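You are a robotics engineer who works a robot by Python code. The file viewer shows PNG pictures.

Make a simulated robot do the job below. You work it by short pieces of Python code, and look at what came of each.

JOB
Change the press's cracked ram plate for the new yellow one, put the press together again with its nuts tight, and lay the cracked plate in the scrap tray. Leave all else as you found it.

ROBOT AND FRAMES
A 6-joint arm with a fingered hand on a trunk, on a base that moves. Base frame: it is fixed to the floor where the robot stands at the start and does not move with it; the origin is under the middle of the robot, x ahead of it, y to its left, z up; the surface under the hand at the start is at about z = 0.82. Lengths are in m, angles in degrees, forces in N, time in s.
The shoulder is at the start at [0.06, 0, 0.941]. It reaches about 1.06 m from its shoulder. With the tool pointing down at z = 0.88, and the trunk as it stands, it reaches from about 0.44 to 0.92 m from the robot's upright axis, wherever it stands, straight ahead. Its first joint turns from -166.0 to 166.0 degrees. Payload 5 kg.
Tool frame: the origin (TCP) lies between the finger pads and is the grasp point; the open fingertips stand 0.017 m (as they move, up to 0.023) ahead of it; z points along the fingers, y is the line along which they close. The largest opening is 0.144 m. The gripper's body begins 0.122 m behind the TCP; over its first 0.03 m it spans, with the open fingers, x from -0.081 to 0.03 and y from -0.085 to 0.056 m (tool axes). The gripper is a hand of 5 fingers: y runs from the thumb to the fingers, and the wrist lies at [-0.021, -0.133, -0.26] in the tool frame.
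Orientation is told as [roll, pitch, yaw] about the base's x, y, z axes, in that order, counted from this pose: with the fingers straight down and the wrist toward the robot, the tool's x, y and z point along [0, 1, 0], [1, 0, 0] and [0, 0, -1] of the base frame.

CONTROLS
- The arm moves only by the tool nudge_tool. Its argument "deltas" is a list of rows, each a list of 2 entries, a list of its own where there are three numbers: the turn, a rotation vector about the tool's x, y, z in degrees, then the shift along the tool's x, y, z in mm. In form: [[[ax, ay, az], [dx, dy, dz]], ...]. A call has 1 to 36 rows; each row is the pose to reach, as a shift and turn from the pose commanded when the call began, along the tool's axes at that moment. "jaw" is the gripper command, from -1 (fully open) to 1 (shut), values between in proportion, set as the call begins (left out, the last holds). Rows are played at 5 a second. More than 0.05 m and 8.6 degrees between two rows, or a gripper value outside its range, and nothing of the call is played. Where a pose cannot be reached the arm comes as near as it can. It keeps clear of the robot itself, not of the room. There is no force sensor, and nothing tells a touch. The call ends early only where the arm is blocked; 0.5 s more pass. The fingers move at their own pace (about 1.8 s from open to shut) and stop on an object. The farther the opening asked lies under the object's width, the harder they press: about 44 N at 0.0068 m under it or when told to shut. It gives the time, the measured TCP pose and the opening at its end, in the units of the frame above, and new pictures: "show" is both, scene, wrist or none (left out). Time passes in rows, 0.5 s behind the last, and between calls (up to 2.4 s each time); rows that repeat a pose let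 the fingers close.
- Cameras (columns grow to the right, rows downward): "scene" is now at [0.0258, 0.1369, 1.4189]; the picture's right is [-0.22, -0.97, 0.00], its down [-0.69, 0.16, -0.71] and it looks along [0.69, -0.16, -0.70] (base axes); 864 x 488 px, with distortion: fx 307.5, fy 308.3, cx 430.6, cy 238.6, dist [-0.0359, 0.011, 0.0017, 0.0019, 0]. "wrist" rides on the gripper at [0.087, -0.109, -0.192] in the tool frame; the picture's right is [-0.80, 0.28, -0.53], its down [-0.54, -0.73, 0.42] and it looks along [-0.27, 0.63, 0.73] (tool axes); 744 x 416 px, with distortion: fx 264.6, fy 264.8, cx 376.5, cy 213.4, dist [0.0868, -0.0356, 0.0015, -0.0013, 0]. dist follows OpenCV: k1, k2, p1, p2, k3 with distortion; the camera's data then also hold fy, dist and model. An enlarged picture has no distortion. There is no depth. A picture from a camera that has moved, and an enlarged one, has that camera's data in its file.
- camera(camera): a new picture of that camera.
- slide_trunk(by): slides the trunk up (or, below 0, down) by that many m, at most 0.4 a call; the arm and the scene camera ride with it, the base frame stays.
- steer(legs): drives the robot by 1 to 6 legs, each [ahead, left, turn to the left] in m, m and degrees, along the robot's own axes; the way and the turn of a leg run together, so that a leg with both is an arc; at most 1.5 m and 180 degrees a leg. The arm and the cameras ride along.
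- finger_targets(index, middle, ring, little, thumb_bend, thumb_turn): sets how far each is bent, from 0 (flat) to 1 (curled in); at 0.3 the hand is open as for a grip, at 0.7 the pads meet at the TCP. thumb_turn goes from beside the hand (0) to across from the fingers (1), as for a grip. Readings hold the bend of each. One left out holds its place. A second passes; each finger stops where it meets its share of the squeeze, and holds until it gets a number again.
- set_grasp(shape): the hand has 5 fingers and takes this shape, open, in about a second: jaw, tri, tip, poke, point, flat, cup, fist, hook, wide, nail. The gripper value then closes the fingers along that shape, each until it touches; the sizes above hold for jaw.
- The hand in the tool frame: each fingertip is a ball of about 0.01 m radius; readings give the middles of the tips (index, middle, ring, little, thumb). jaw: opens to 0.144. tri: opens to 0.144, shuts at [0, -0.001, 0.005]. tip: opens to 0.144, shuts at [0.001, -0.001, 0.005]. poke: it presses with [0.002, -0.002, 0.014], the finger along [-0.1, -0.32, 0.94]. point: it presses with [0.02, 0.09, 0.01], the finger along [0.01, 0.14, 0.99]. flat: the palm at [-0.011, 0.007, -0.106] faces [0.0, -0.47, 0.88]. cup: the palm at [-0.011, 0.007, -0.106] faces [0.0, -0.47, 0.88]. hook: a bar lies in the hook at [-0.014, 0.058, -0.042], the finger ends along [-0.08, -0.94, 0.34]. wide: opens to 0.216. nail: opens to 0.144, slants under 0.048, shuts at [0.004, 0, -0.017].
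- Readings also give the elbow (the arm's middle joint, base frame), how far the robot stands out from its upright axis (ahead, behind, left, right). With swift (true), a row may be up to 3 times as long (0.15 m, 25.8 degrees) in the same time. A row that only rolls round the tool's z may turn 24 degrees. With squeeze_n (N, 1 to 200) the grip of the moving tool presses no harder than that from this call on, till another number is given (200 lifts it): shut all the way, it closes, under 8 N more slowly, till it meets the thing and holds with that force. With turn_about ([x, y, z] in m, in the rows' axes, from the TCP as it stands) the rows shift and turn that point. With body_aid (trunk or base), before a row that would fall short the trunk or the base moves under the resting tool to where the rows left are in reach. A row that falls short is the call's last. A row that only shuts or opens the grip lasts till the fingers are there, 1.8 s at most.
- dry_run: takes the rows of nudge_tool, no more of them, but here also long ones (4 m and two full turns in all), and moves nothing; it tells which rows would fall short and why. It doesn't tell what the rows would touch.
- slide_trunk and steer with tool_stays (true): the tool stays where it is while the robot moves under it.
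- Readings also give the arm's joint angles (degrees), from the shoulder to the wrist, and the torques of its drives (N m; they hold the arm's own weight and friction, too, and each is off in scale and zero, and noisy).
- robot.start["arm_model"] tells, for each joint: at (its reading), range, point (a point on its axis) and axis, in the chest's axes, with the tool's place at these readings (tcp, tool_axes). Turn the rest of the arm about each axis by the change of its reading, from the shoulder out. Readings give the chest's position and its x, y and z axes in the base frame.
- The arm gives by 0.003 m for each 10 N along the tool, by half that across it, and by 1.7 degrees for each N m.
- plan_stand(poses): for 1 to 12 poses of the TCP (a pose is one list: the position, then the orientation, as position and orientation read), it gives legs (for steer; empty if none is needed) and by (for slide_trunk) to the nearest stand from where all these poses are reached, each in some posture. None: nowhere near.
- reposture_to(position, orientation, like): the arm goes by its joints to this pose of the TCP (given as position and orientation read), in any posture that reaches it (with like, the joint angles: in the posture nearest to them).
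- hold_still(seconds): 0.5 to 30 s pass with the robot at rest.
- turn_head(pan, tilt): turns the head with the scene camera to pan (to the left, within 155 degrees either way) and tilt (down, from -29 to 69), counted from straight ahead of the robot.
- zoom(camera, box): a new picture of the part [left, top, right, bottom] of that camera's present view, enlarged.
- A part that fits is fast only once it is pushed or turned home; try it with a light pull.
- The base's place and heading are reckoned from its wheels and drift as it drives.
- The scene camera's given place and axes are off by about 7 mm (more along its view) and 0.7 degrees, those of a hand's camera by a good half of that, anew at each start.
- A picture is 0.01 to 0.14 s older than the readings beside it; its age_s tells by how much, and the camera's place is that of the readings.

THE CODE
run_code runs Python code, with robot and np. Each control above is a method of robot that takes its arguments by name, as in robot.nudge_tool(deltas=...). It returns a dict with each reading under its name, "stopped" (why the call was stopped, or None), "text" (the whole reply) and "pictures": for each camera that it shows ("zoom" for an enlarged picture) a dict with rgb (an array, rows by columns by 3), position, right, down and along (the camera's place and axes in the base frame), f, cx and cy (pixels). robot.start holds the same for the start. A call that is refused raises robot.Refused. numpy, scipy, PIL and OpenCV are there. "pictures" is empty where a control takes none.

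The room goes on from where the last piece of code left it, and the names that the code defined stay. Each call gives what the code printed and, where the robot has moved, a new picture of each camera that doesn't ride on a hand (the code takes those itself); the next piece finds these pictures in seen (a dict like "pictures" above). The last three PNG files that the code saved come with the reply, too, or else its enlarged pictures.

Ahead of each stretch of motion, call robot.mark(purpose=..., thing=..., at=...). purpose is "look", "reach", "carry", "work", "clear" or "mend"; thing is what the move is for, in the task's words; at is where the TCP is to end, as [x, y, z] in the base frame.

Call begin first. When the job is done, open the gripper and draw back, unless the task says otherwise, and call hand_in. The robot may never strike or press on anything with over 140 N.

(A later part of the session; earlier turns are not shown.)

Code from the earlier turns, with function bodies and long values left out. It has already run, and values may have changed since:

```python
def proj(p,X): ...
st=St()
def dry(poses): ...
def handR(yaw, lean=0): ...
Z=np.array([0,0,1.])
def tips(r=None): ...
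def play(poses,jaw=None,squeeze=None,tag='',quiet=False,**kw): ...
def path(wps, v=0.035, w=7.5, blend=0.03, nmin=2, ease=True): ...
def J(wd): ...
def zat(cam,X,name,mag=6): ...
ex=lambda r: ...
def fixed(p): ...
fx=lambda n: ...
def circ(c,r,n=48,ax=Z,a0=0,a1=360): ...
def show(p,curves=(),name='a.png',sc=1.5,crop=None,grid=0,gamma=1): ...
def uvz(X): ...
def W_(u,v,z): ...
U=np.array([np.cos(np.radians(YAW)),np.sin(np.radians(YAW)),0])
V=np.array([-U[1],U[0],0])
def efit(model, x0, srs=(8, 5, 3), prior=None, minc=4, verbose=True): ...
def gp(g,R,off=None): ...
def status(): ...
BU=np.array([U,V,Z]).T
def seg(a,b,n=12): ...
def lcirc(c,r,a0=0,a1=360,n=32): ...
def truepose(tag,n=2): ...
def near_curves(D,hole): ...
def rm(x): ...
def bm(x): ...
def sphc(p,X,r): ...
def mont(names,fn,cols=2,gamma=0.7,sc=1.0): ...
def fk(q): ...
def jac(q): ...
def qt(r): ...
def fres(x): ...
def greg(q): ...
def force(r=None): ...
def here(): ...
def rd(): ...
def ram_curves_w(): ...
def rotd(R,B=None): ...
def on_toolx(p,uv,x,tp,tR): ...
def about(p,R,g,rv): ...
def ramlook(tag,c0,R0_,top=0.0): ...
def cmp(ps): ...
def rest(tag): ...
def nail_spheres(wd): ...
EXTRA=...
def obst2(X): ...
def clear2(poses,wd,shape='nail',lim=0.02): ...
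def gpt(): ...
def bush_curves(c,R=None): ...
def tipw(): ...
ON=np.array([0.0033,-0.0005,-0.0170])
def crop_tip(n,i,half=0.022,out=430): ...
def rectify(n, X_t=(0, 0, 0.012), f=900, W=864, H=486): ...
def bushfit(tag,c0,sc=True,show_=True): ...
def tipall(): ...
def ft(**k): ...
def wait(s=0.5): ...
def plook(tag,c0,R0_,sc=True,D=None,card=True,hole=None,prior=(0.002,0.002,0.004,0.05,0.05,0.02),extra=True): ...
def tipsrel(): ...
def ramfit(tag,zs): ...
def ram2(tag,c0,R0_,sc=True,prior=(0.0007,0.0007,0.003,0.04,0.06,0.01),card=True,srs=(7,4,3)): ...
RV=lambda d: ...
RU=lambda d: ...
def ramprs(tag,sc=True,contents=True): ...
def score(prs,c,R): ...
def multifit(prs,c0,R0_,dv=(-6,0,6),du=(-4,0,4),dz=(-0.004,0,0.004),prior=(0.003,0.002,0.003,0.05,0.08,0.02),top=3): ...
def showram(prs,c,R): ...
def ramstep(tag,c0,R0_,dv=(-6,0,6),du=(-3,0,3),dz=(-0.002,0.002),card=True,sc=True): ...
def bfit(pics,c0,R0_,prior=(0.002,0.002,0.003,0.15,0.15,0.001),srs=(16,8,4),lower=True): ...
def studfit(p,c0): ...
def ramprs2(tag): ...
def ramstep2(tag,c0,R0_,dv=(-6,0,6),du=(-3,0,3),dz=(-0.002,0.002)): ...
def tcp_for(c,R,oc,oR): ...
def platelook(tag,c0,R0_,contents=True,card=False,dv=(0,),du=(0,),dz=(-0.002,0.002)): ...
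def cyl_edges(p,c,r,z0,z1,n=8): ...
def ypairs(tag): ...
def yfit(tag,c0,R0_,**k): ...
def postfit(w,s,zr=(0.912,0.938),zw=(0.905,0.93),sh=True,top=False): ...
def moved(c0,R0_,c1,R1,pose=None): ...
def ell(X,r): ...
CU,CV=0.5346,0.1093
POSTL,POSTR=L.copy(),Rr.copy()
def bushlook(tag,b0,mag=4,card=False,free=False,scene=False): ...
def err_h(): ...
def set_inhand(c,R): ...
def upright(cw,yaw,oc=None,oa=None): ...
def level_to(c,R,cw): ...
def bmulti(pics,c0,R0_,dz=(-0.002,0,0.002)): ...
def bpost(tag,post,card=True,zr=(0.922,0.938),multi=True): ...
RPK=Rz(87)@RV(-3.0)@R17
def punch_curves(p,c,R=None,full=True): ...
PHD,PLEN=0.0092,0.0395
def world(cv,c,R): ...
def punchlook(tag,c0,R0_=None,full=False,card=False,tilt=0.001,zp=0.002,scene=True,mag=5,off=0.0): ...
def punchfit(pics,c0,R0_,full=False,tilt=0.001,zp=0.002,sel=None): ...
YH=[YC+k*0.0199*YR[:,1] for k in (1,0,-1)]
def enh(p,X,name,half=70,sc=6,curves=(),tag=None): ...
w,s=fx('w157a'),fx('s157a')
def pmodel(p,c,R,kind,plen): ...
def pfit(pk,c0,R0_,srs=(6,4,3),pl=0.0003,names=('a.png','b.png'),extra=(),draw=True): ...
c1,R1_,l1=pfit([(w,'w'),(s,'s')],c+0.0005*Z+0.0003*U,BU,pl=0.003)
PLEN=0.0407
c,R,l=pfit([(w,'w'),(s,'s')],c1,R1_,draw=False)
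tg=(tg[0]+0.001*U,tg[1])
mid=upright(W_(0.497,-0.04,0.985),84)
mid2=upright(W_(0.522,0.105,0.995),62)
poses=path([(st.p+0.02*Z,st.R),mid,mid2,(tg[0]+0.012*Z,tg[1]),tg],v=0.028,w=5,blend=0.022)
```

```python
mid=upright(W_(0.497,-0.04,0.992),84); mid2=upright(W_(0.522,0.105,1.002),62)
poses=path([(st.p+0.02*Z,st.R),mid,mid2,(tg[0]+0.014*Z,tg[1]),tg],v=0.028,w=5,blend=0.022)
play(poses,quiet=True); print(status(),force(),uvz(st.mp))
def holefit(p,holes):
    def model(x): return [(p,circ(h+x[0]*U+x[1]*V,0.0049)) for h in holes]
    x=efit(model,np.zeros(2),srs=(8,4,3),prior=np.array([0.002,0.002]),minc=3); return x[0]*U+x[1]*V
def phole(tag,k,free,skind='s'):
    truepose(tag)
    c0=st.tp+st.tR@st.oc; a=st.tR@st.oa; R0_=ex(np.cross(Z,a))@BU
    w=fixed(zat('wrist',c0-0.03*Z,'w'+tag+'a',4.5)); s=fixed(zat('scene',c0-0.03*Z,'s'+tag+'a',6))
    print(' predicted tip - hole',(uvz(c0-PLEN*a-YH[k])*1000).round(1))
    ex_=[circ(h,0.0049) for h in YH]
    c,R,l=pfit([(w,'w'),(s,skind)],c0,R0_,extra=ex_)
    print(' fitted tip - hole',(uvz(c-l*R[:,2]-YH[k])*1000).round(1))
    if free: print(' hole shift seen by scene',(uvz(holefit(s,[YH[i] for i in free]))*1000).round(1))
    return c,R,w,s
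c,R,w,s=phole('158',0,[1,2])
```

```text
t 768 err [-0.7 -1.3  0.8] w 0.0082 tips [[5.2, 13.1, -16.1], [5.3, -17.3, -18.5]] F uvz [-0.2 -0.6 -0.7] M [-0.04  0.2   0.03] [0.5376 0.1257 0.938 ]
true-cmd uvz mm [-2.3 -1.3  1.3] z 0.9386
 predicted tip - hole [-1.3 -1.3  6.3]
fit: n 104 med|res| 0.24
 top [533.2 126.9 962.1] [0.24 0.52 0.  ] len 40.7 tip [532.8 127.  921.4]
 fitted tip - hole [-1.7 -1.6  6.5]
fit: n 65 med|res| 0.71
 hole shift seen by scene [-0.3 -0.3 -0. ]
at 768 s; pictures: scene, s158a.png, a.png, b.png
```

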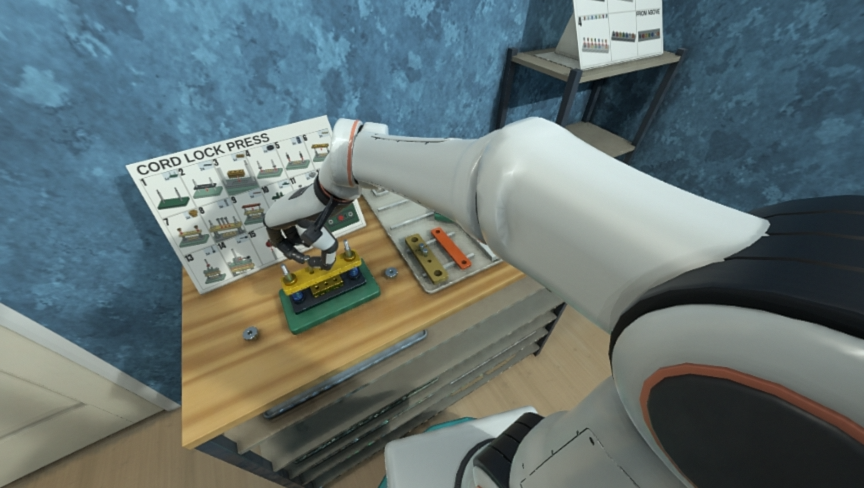

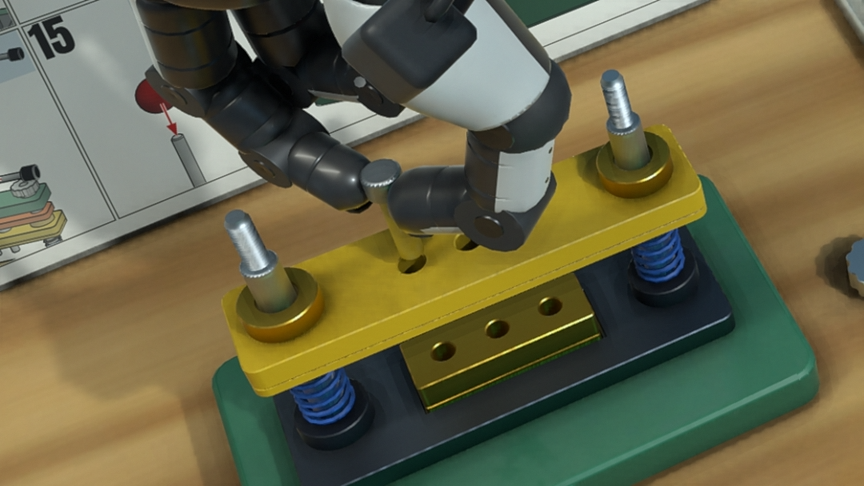

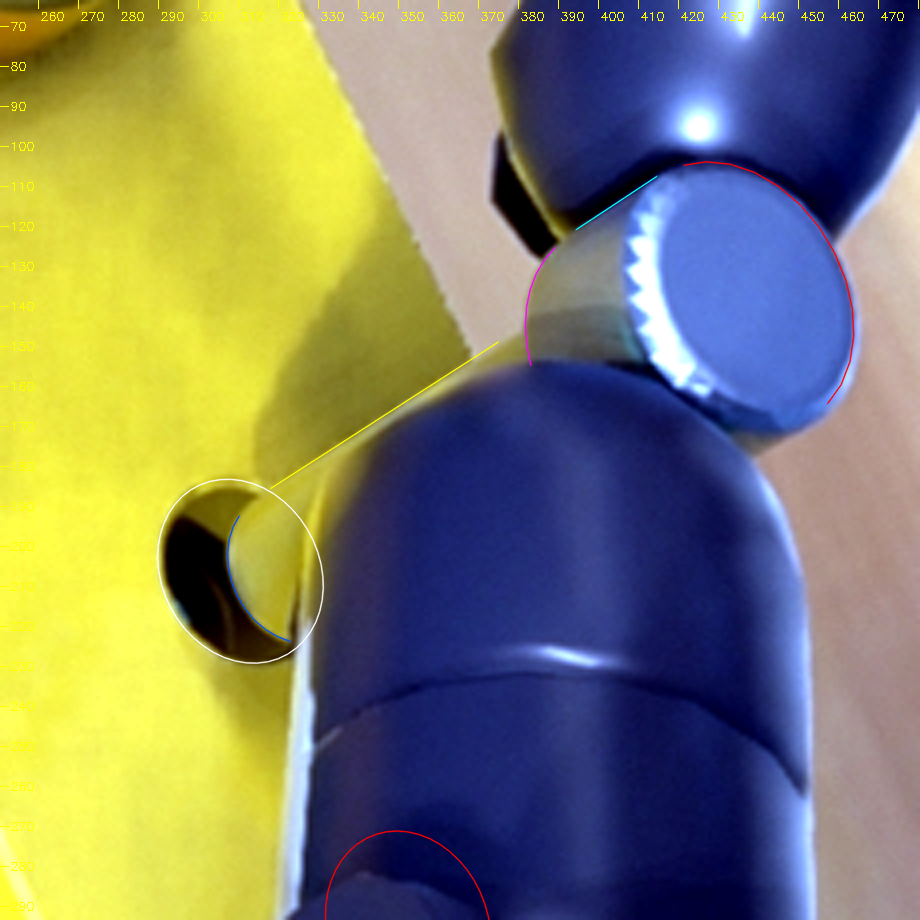

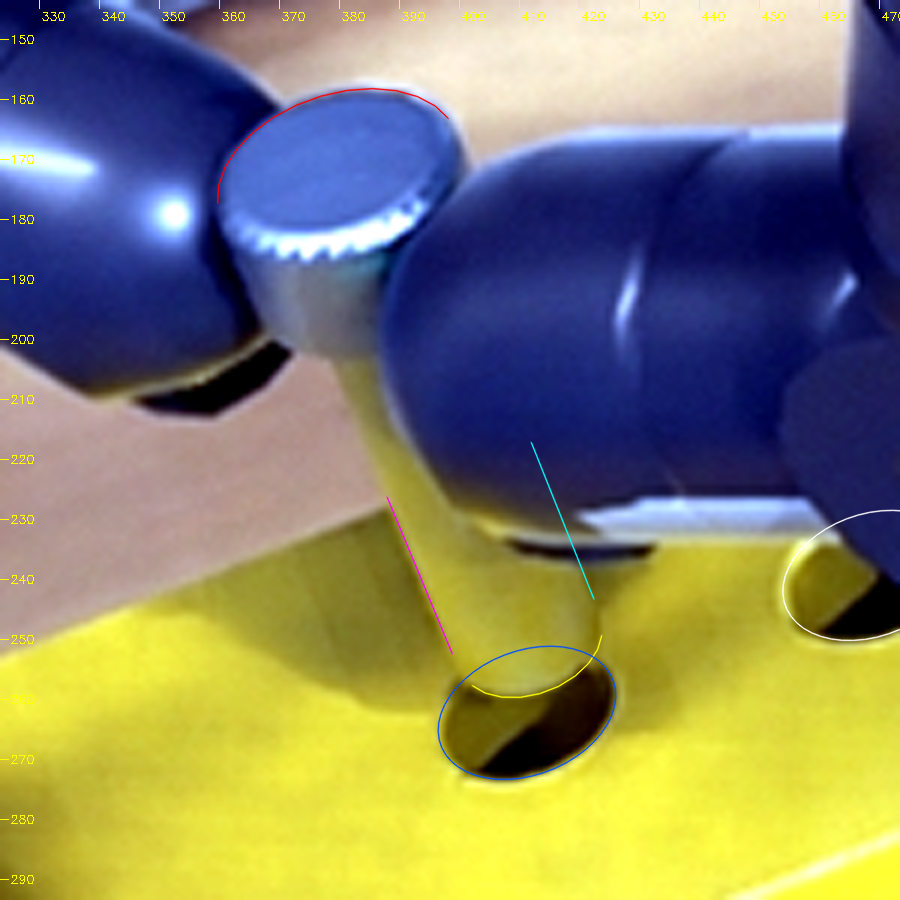

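```python
p0,R0_=here(); p1=p0+0.0011*U+0.001*V
play([(p1-0.002*Z,R0_),(p1-0.004*Z,R0_),(p1-0.005*Z,R0_)],quiet=True); print(status(),force(),uvz(st.mp))
c,R,w,s=phole('159',0,[])
```

```text
t 770 err [-1.9 -1.6  0.1] w 0.0082 tips [[5.2, 13.1, -16.1], [5.3, -17.3, -18.5]] F uvz [ 0.6 -0.1 -3.4] M [ 0.15 -0.15 -0.01] [0.5376 0.1268 0.9323]
true-cmd uvz mm [-1.9 -1.3  0.3] z 0.9325
 predicted tip - hole [ 0.3 -0.3  0.3]
fit: n 103 med|res| 0.26
 top [534.3 127.8 955.9] [ 0.71 -3.59 -0.01] len 44.7 tip [537.1 128.3 911.4]
 fitted tip - hole [ 2.6 -0.3 -3.5]
at 769 s; pictures: scene, s159a.png, a.png, b.png
```

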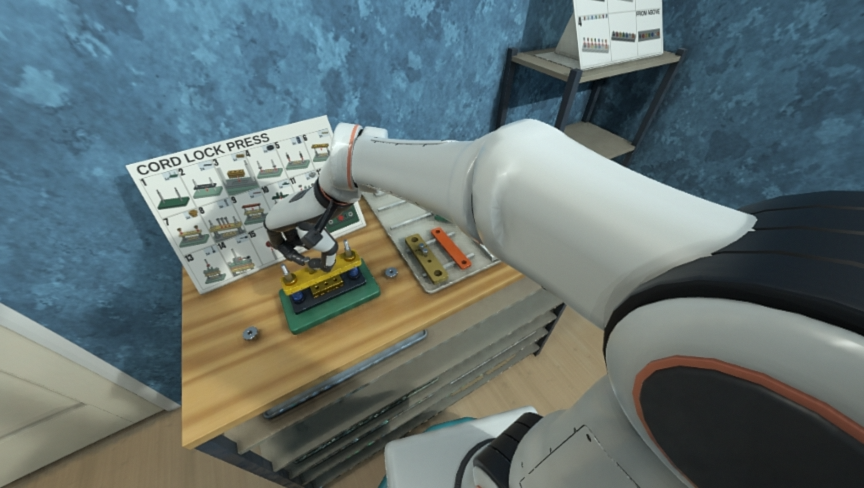

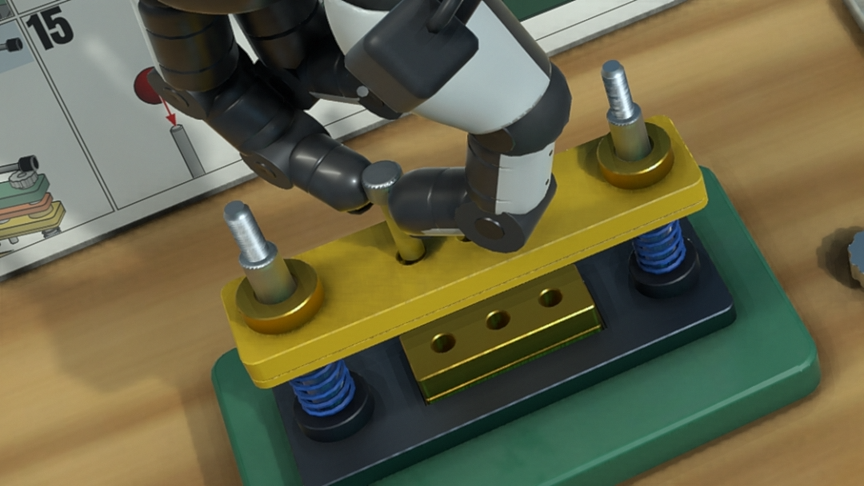

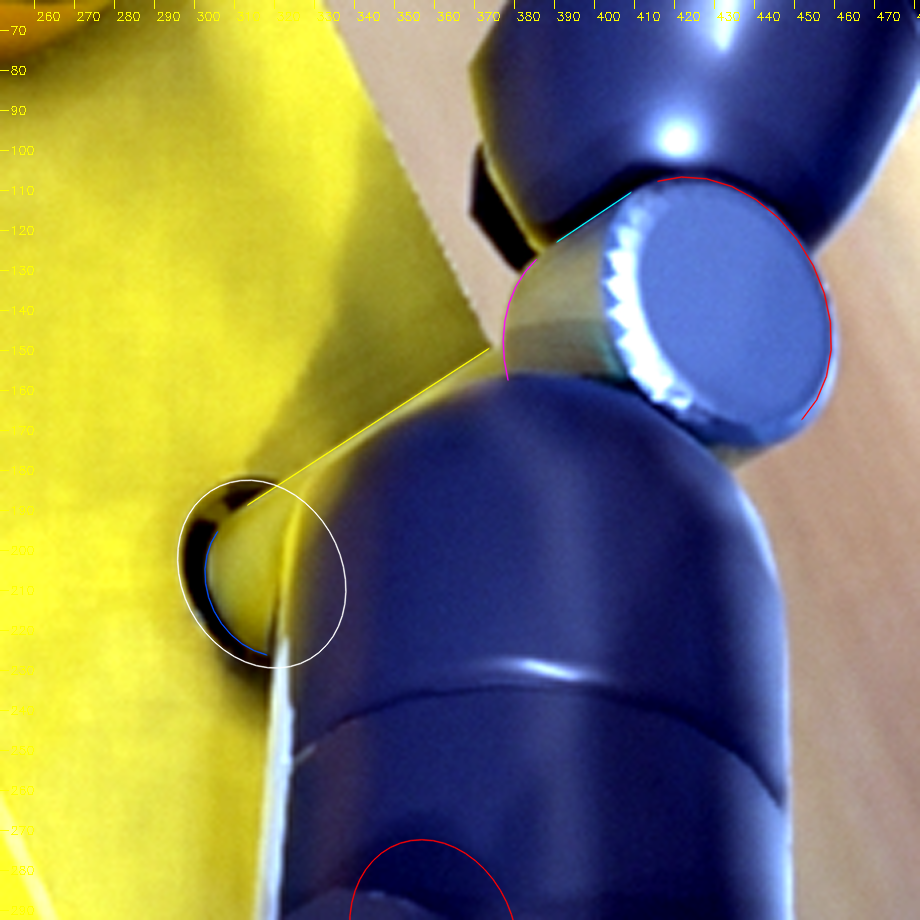

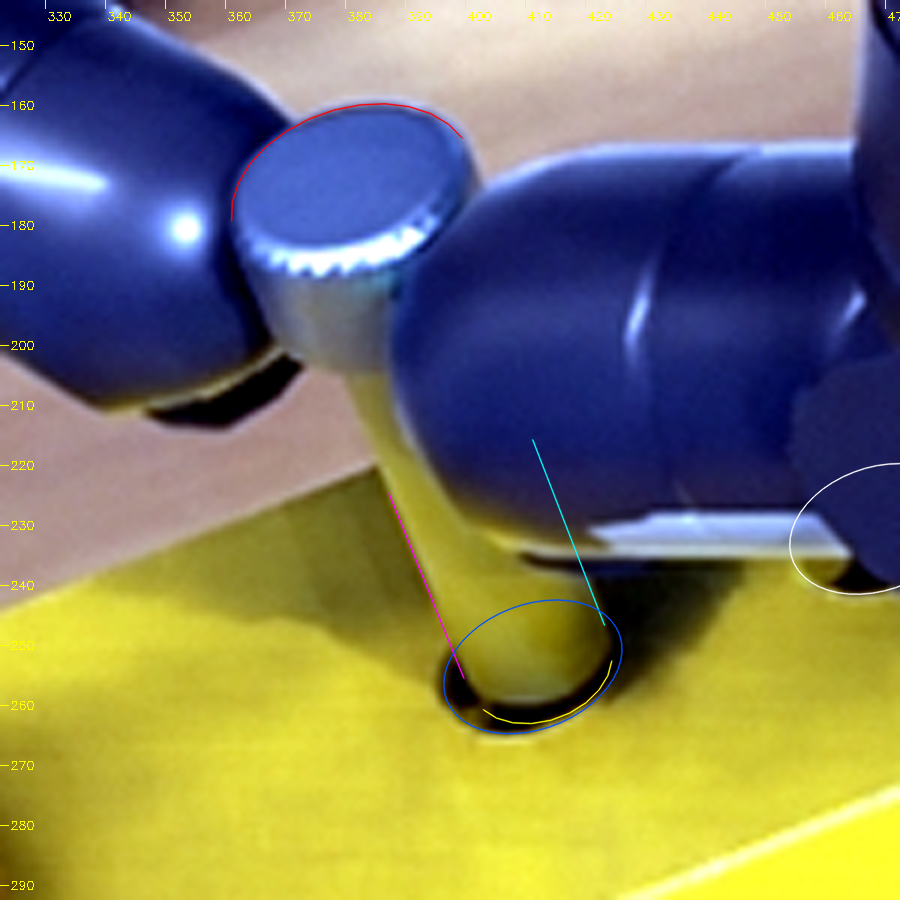

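```python
p0,R0_=here(); p1=p0-0.0001*U+0.0004*V
play([(p1-dz*Z,R0_) for dz in (0.001,0.003,0.006,0.011,0.016,0.019)],quiet=True); print(status(),force(),uvz(st.mp))
st.tp,st.tR=st.mp.copy(),st.mR.copy()
c0=st.tp+st.tR@st.oc; print(uvz(c0))
w=zat('wrist',c0-0.015*Z,'w160a',4.5); s=zat('scene',c0-0.015*Z,'s160a',6)
```

```text
t 771 err [-0.6 -2.   1.1] w 0.0082 tips [[5.2, 13.1, -16.1], [2.3, -16.9, -18.2]] F uvz [ 0.3 -0.4 -1.8] M [ 0.03  0.14 -0.05] [0.5386 0.1265 0.9143]
[0.5354 0.1284 0.9376]
at 771 s; pictures: scene, w160a.png, s160a.png
```

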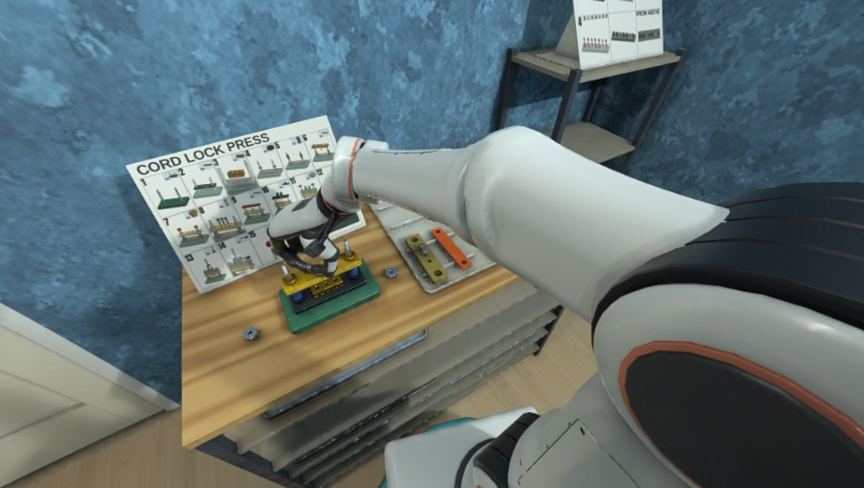

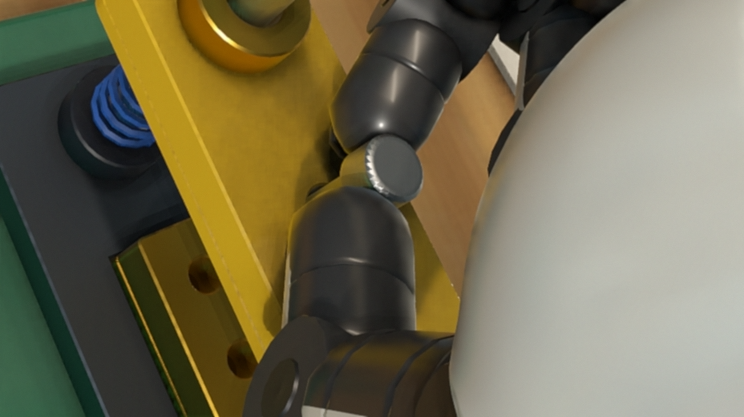

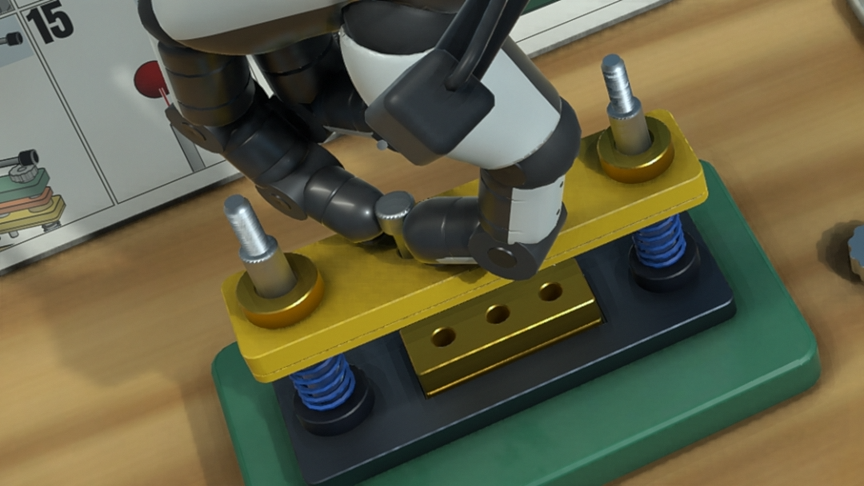

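```python
PU=[W_(0.4971+k*0.0199,-0.1251-k*0.0004,0.8637) for k in (0,1,2)]
def to_punch(k):
    p0,R0_=here(); rel=[(p0+0.0003*Z,R0_)]*2
    hov=gp(PU[k]+0.014*Z+0.0018*U+0.0006*V,RPK,ON)
    st.p=rel[-1][0].copy()
    up=path([(p0+0.066*Z,R0_),(W_(0.51,0.03,0.988),handR(72)),(W_(0.51,-0.06,0.965),handR(93)),(hov[0]+0.035*Z,RPK),hov],v=0.032,w=7,blend=0.02)
    st.p=p0.copy(); return rel+up
poses=to_punch(1)
print(len(poses),clear2(poses,0.022))
print([ (uvz(p)*1000).round(0).tolist() for p,_ in poses])
robot.mark(purpose='reach',thing='second punch',at=list(map(float,gp(PU[1]-0.005*Z,RPK,ON)[0])))
play(poses,jaw=J(0.023),quiet=True); print(status(),force(),uvz(st.mp))
c,R=punchlook('161',PU[1],zp=0.0005); t_=np.array(tipw()); print(t_.tolist(),t_.mean(0))
sp=fixed(zat('scene',W_(CU,CV,0.92),'s161b',6))
```

```text
17 {'stack': (7, 0), 'studL': (19, 2), 'postL': (17, 0), 'punch': (7, 0), 'bushL': (15, 0)}
[[540.0, 128.0, 914.0], [540.0, 128.0, 914.0], [540.0, 128.0, 924.0], [540.0, 128.0, 944.0], [539.0, 125.0, 971.0], [532.0, 104.0, 981.0], [524.0, 75.0, 984.0], [515.0, 46.0, 986.0], [510.0, 17.0, 984.0], [510.0, -11.0, 978.0], [510.0, -39.0, 970.0], [511.0, -65.0, 958.0], [515.0, -86.0, 937.0], [519.0, -106.0, 915.0], [522.0, -121.0, 890.0], [522.0, -124.0, 871.0], [522.0, -124.0, 861.0]]
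t 777 err [-1.8  0.8  0.8] w 0.0227 tips [[4.1, 21.9, -15.8], [2.6, -22.8, -17.7]] F uvz [-1.5  0.1 -2.5] M [ 0.53 -0.11  0.02] [ 0.5207 -0.1224  0.8615]
fit: n 66 med|res| 0.67
 punch top [ 518.1 -126.1  862.7] [-0.  0. -0.] tip [ 518.1 -126.1  822. ]
[[517.9, -101.1, 878.4], [516.7, -145.9, 878.0]] [ 517.3 -123.5  878.2]
at 777 s; pictures: scene, a.png, b.png, s161b.png
```

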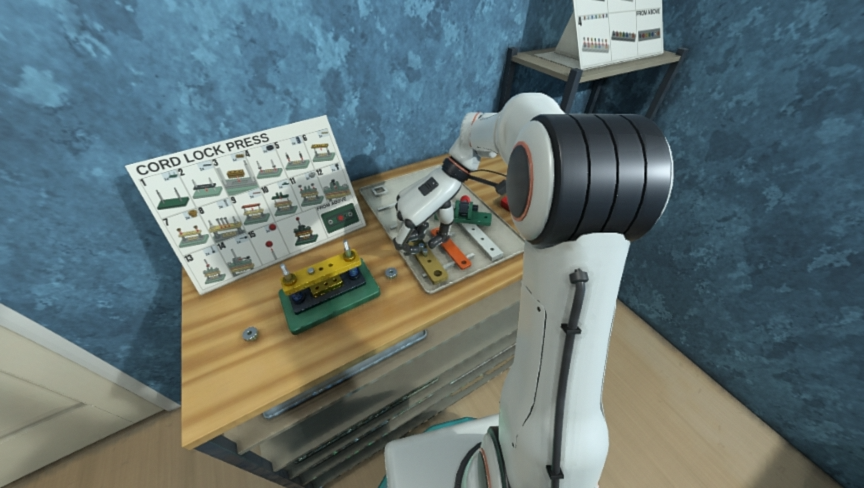

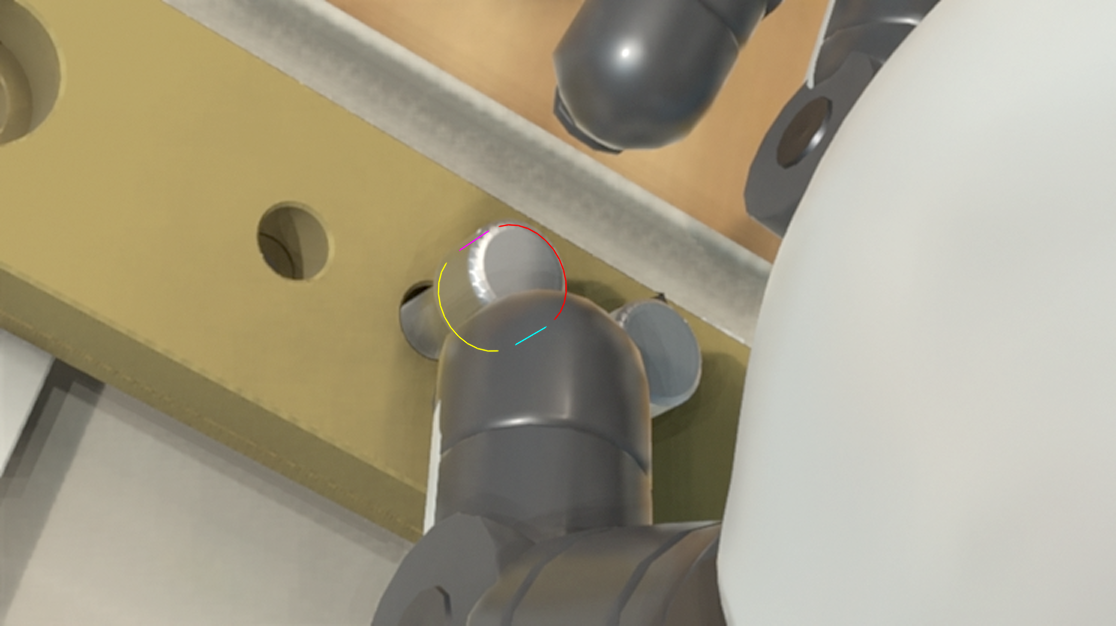

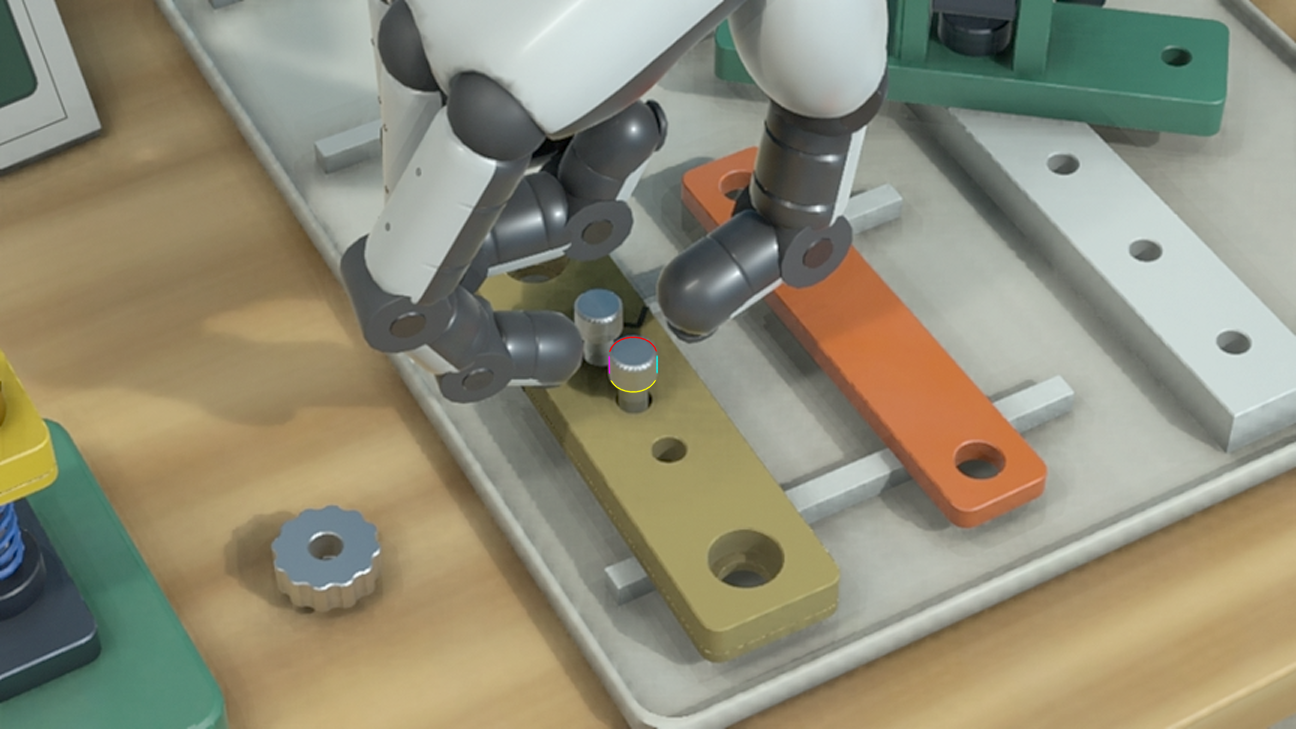

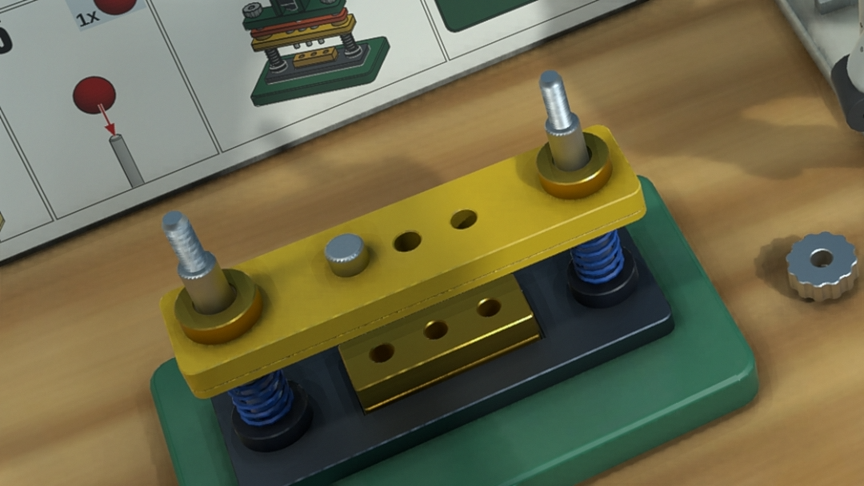

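```python
p0=st.p.copy(); p1=p0+0.0003*U-0.0012*V
poses=[(np.r_[p1[:2],z],RPK) for z in (0.857,0.851,0.8455,0.8425,0.8415)]
play(poses,quiet=True); print(status(),force(),uvz(st.mp))
c,R=punchlook('162',W_(0.5176,-0.1259,0.8637),zp=0.0005); t_=np.array(tipw()); print(t_.tolist(),t_.mean(0))
```

```text
t 778 err [-1.3 -0.6  0.6] w 0.0227 tips [[4.1, 21.9, -15.8], [2.6, -22.8, -17.7]] F uvz [-1.   1.5 -2.8] M [0.21 0.04 0.03] [ 0.5211 -0.1251  0.8421]
fit: n 80 med|res| 0.54
 punch top [ 516.5 -125.3  865.1] [0. 0. 0.] tip [ 516.5 -125.3  824.4]
[[518.3, -103.8, 859.0], [517.2, -148.6, 858.6]] [ 517.75 -126.2   858.8 ]
at 778 s; pictures: scene, s162a.png, a.png, b.png
```

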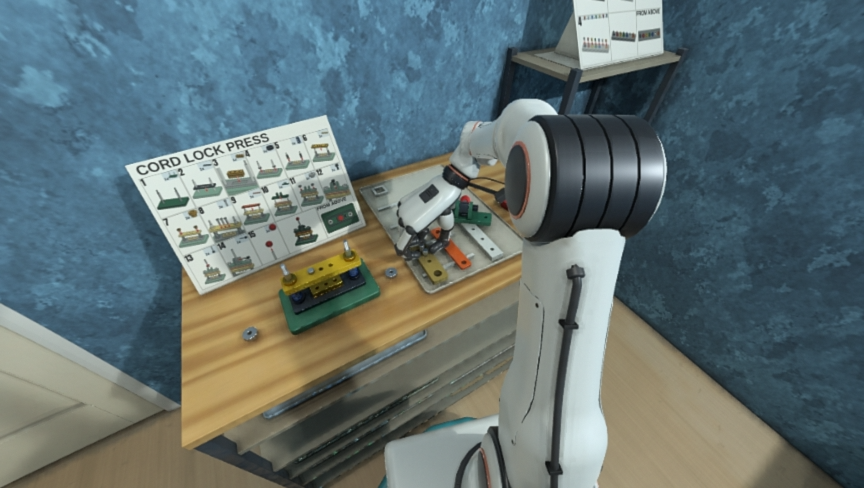

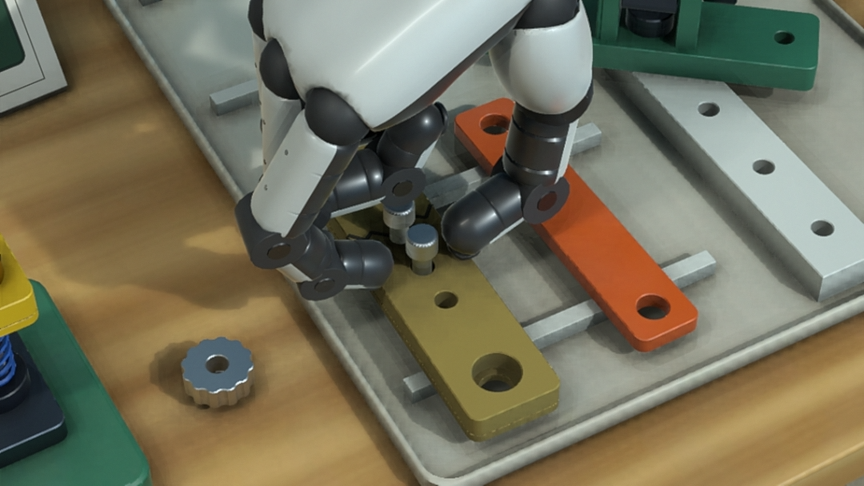

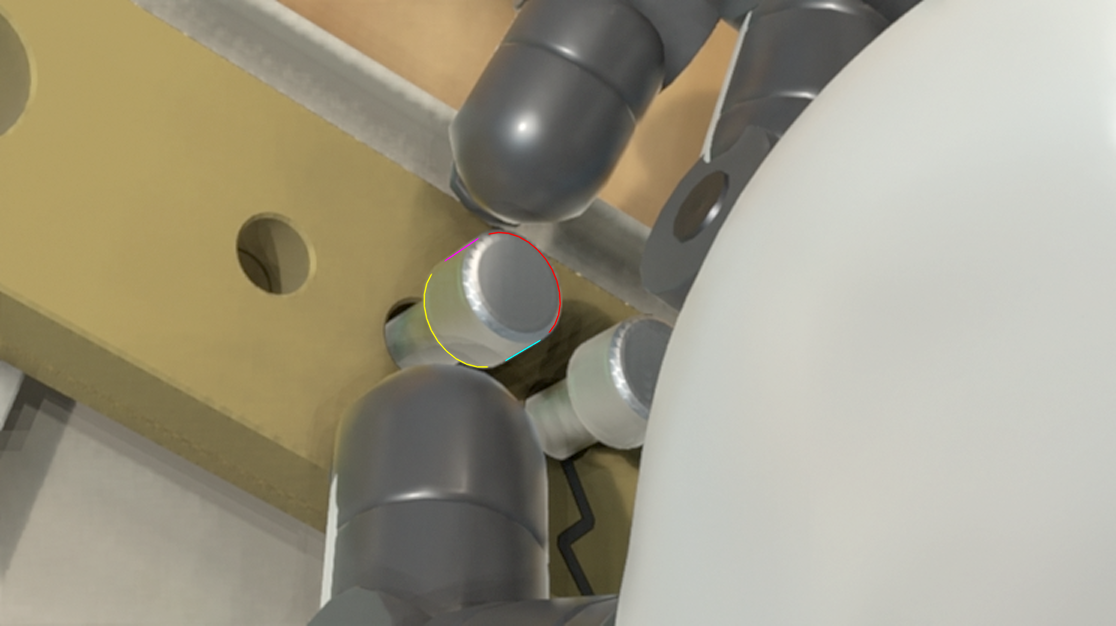

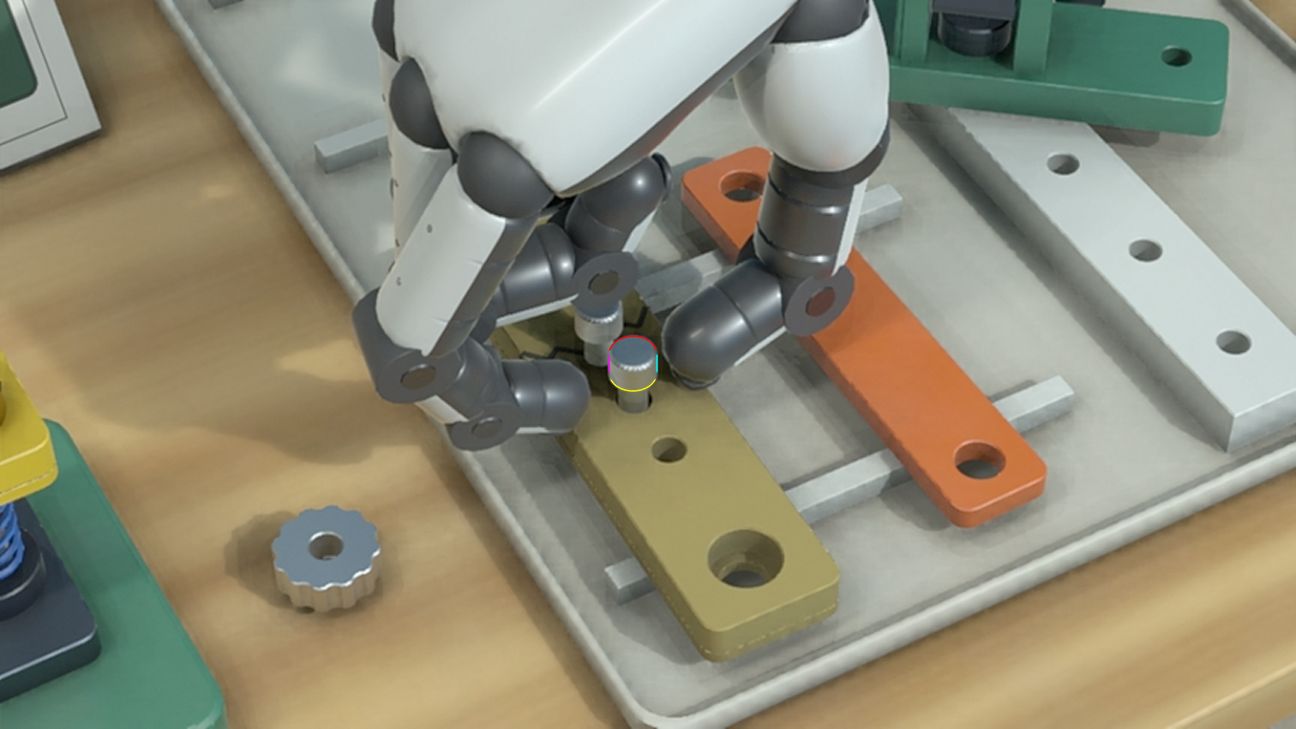

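```python
def take_punch(tag,c,k,d=np.zeros(3)):
    p1=st.p+d
    play([(p1,RPK)],jaw=1,squeeze=5,quiet=True); print(status())
    t=tips(); dd=t[0,1]-t[4,1]
    if not 0.027<dd<0.035: print('bad pinch',dd); return None
    m0=st.mp.copy()
    robot.mark(purpose='carry',thing=['first','second','third'][k]+' punch',at=list(map(float,YH[k]-0.001*Z)))
    play([(p1+dz*Z,RPK) for dz in (0.001,0.004,0.009,0.016,0.024,0.032,0.038)],quiet=True); print(status(),force(),uvz(st.mp))
    c0=c+(st.mp-m0); st.tp,st.tR=st.mp.copy(),st.mR.copy()
    w=fixed(zat('wrist',c0-0.015*Z,'w'+tag+'a',4.5)); s=fixed(zat('scene',c0-0.015*Z,'s'+tag+'a',6))
    c,R,l=pfit([(w,'w'),(s,'s')],c0,BU,srs=(10,6,4,3)); set_inhand(c,R); print(st.oc,st.oa)
    return c,R,w,s
c,R,w,s=take_punch('163',c,1)
```

```text
t 779 err [-1.2 -0.6  0.6] w 0.0074 tips [[5.3, 12.9, -14.5], [3.3, -17.0, -17.6]]
t 781 err [-1.  -0.2  0.6] w 0.0073 tips [[4.7, 12.7, -15.7], [3.3, -17.0, -17.6]] F uvz [-1.1  1.1 -3.4] M [ 0.25 -0.32 -0.15] [ 0.5215 -0.1248  0.8801]
fit: n 110 med|res| 0.46
 top [ 516.4 -126.1  901. ] [-0.43 -1.04  0.  ] len 40.6 tip [ 517.1 -126.4  860.4]
[ 0.0051 -0.0006 -0.021 ] [ 0.0204  0.0552 -0.9983]
at 781 s; pictures: scene, s163a.png, a.png, b.png
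```

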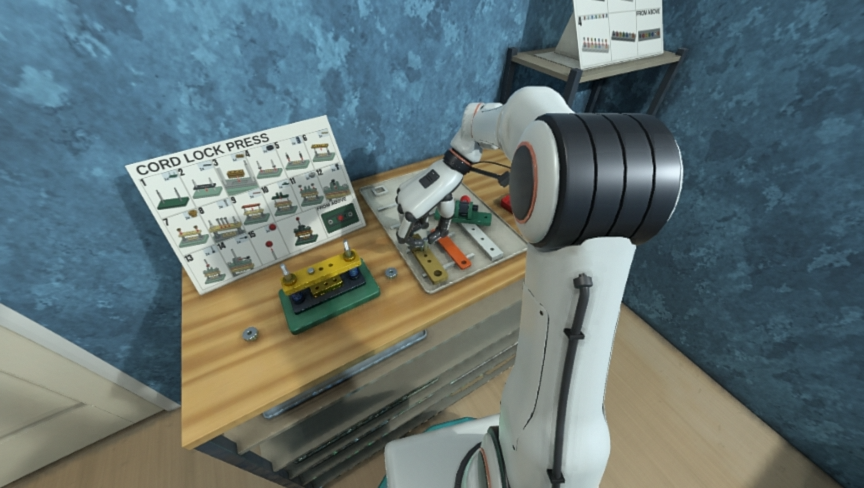

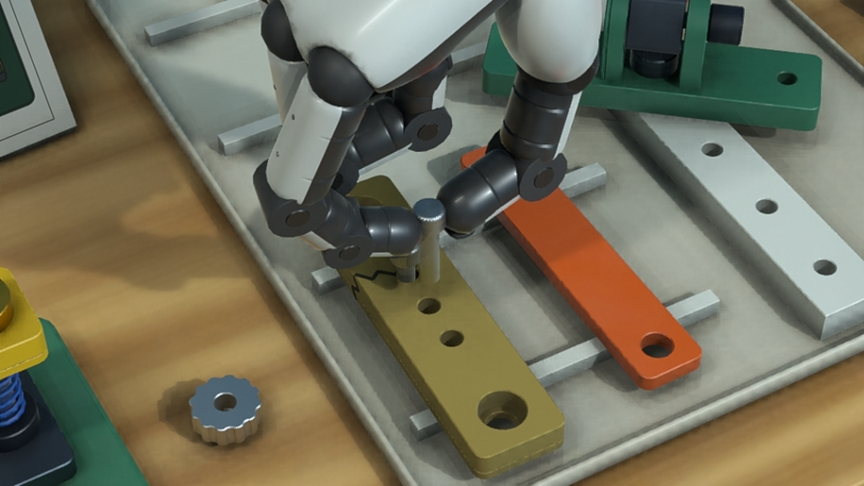

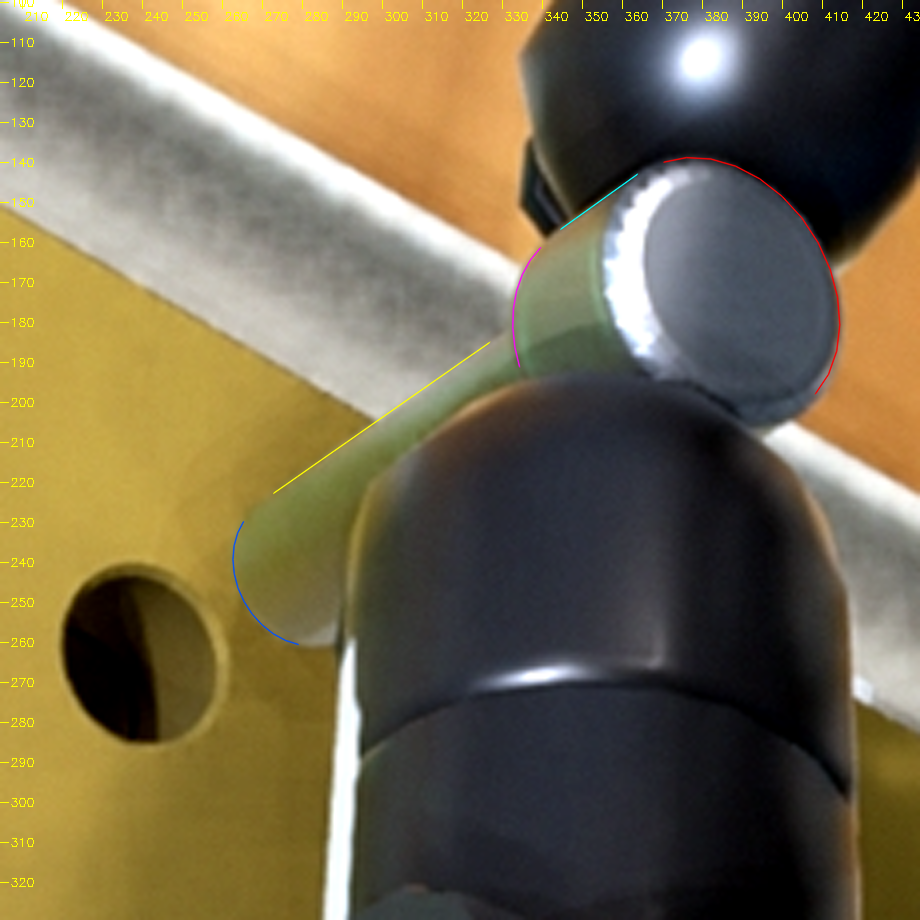

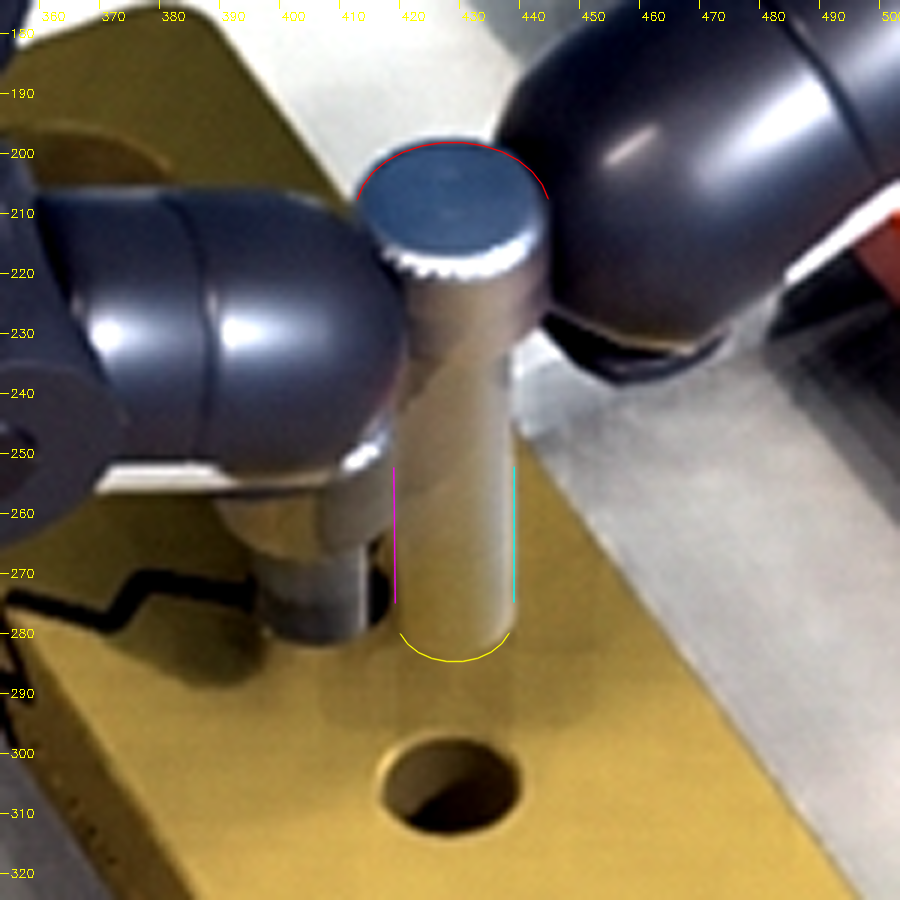

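```python
def carry_punch(k,yaw):
    tg=upright(YH[k]+(PLEN+0.004)*Z,yaw); tg=(tg[0]+0.002*U+0.001*V,tg[1]); vk=uvz(YH[k])[1]
    mid=upright(W_(0.503,-0.04,0.992),84); mid2=upright(W_(0.520,vk-0.02,1.002),yaw+4)
    return path([(st.p+0.02*Z,st.R),mid,mid2,(tg[0]+0.016*Z,tg[1]),tg],v=0.028,w=5,blend=0.02)
poses=carry_punch(1,56)
print(len(poses),clear2(poses,0.01)); print([(uvz(p+R_@st.oc)*1000).round(0).tolist() for p,R_ in poses])
cl=clear2(poses,0.01)
if min([v[0] for v in cl.values()]+[99])>=10:
    play(poses,quiet=True); print(status(),force(),uvz(st.mp))
    c,R,w,s=phole('164',1,[])
```

```text
14 {}
[[517.0, -126.0, 909.0], [516.0, -119.0, 924.0], [513.0, -101.0, 942.0], [510.0, -80.0, 959.0], [506.0, -60.0, 976.0], [504.0, -38.0, 989.0], [506.0, -13.0, 994.0], [510.0, 12.0, 996.0], [513.0, 38.0, 998.0], [517.0, 63.0, 1000.0], [522.0, 87.0, 998.0], [531.0, 103.0, 983.0], [537.0, 110.0, 969.0], [537.0, 110.0, 960.0]]
t 785 err [-0.4  0.4 -2.6] w 0.0073 tips [[4.7, 12.7, -15.7], [3.3, -17.0, -17.6]] F uvz [ 0.5  0.5 -1.7] M [-0.17 -0.05 -0.16] [0.5407 0.1077 0.9362]
true-cmd uvz mm [-0.1 -1.  -2. ] z 0.9368
 predicted tip - hole [ 1.9 -0.1  2. ]
fit: n 111 med|res| 0.25
 top [537.4 108.1 958.2] [-0.37  0.34  0.  ] len 40.6 tip [537.1 107.9 917.5]
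 fitted tip - hole [ 2.4 -0.9  2.4]
at 785 s; pictures: scene, s164a.png, a.png, b.png
```

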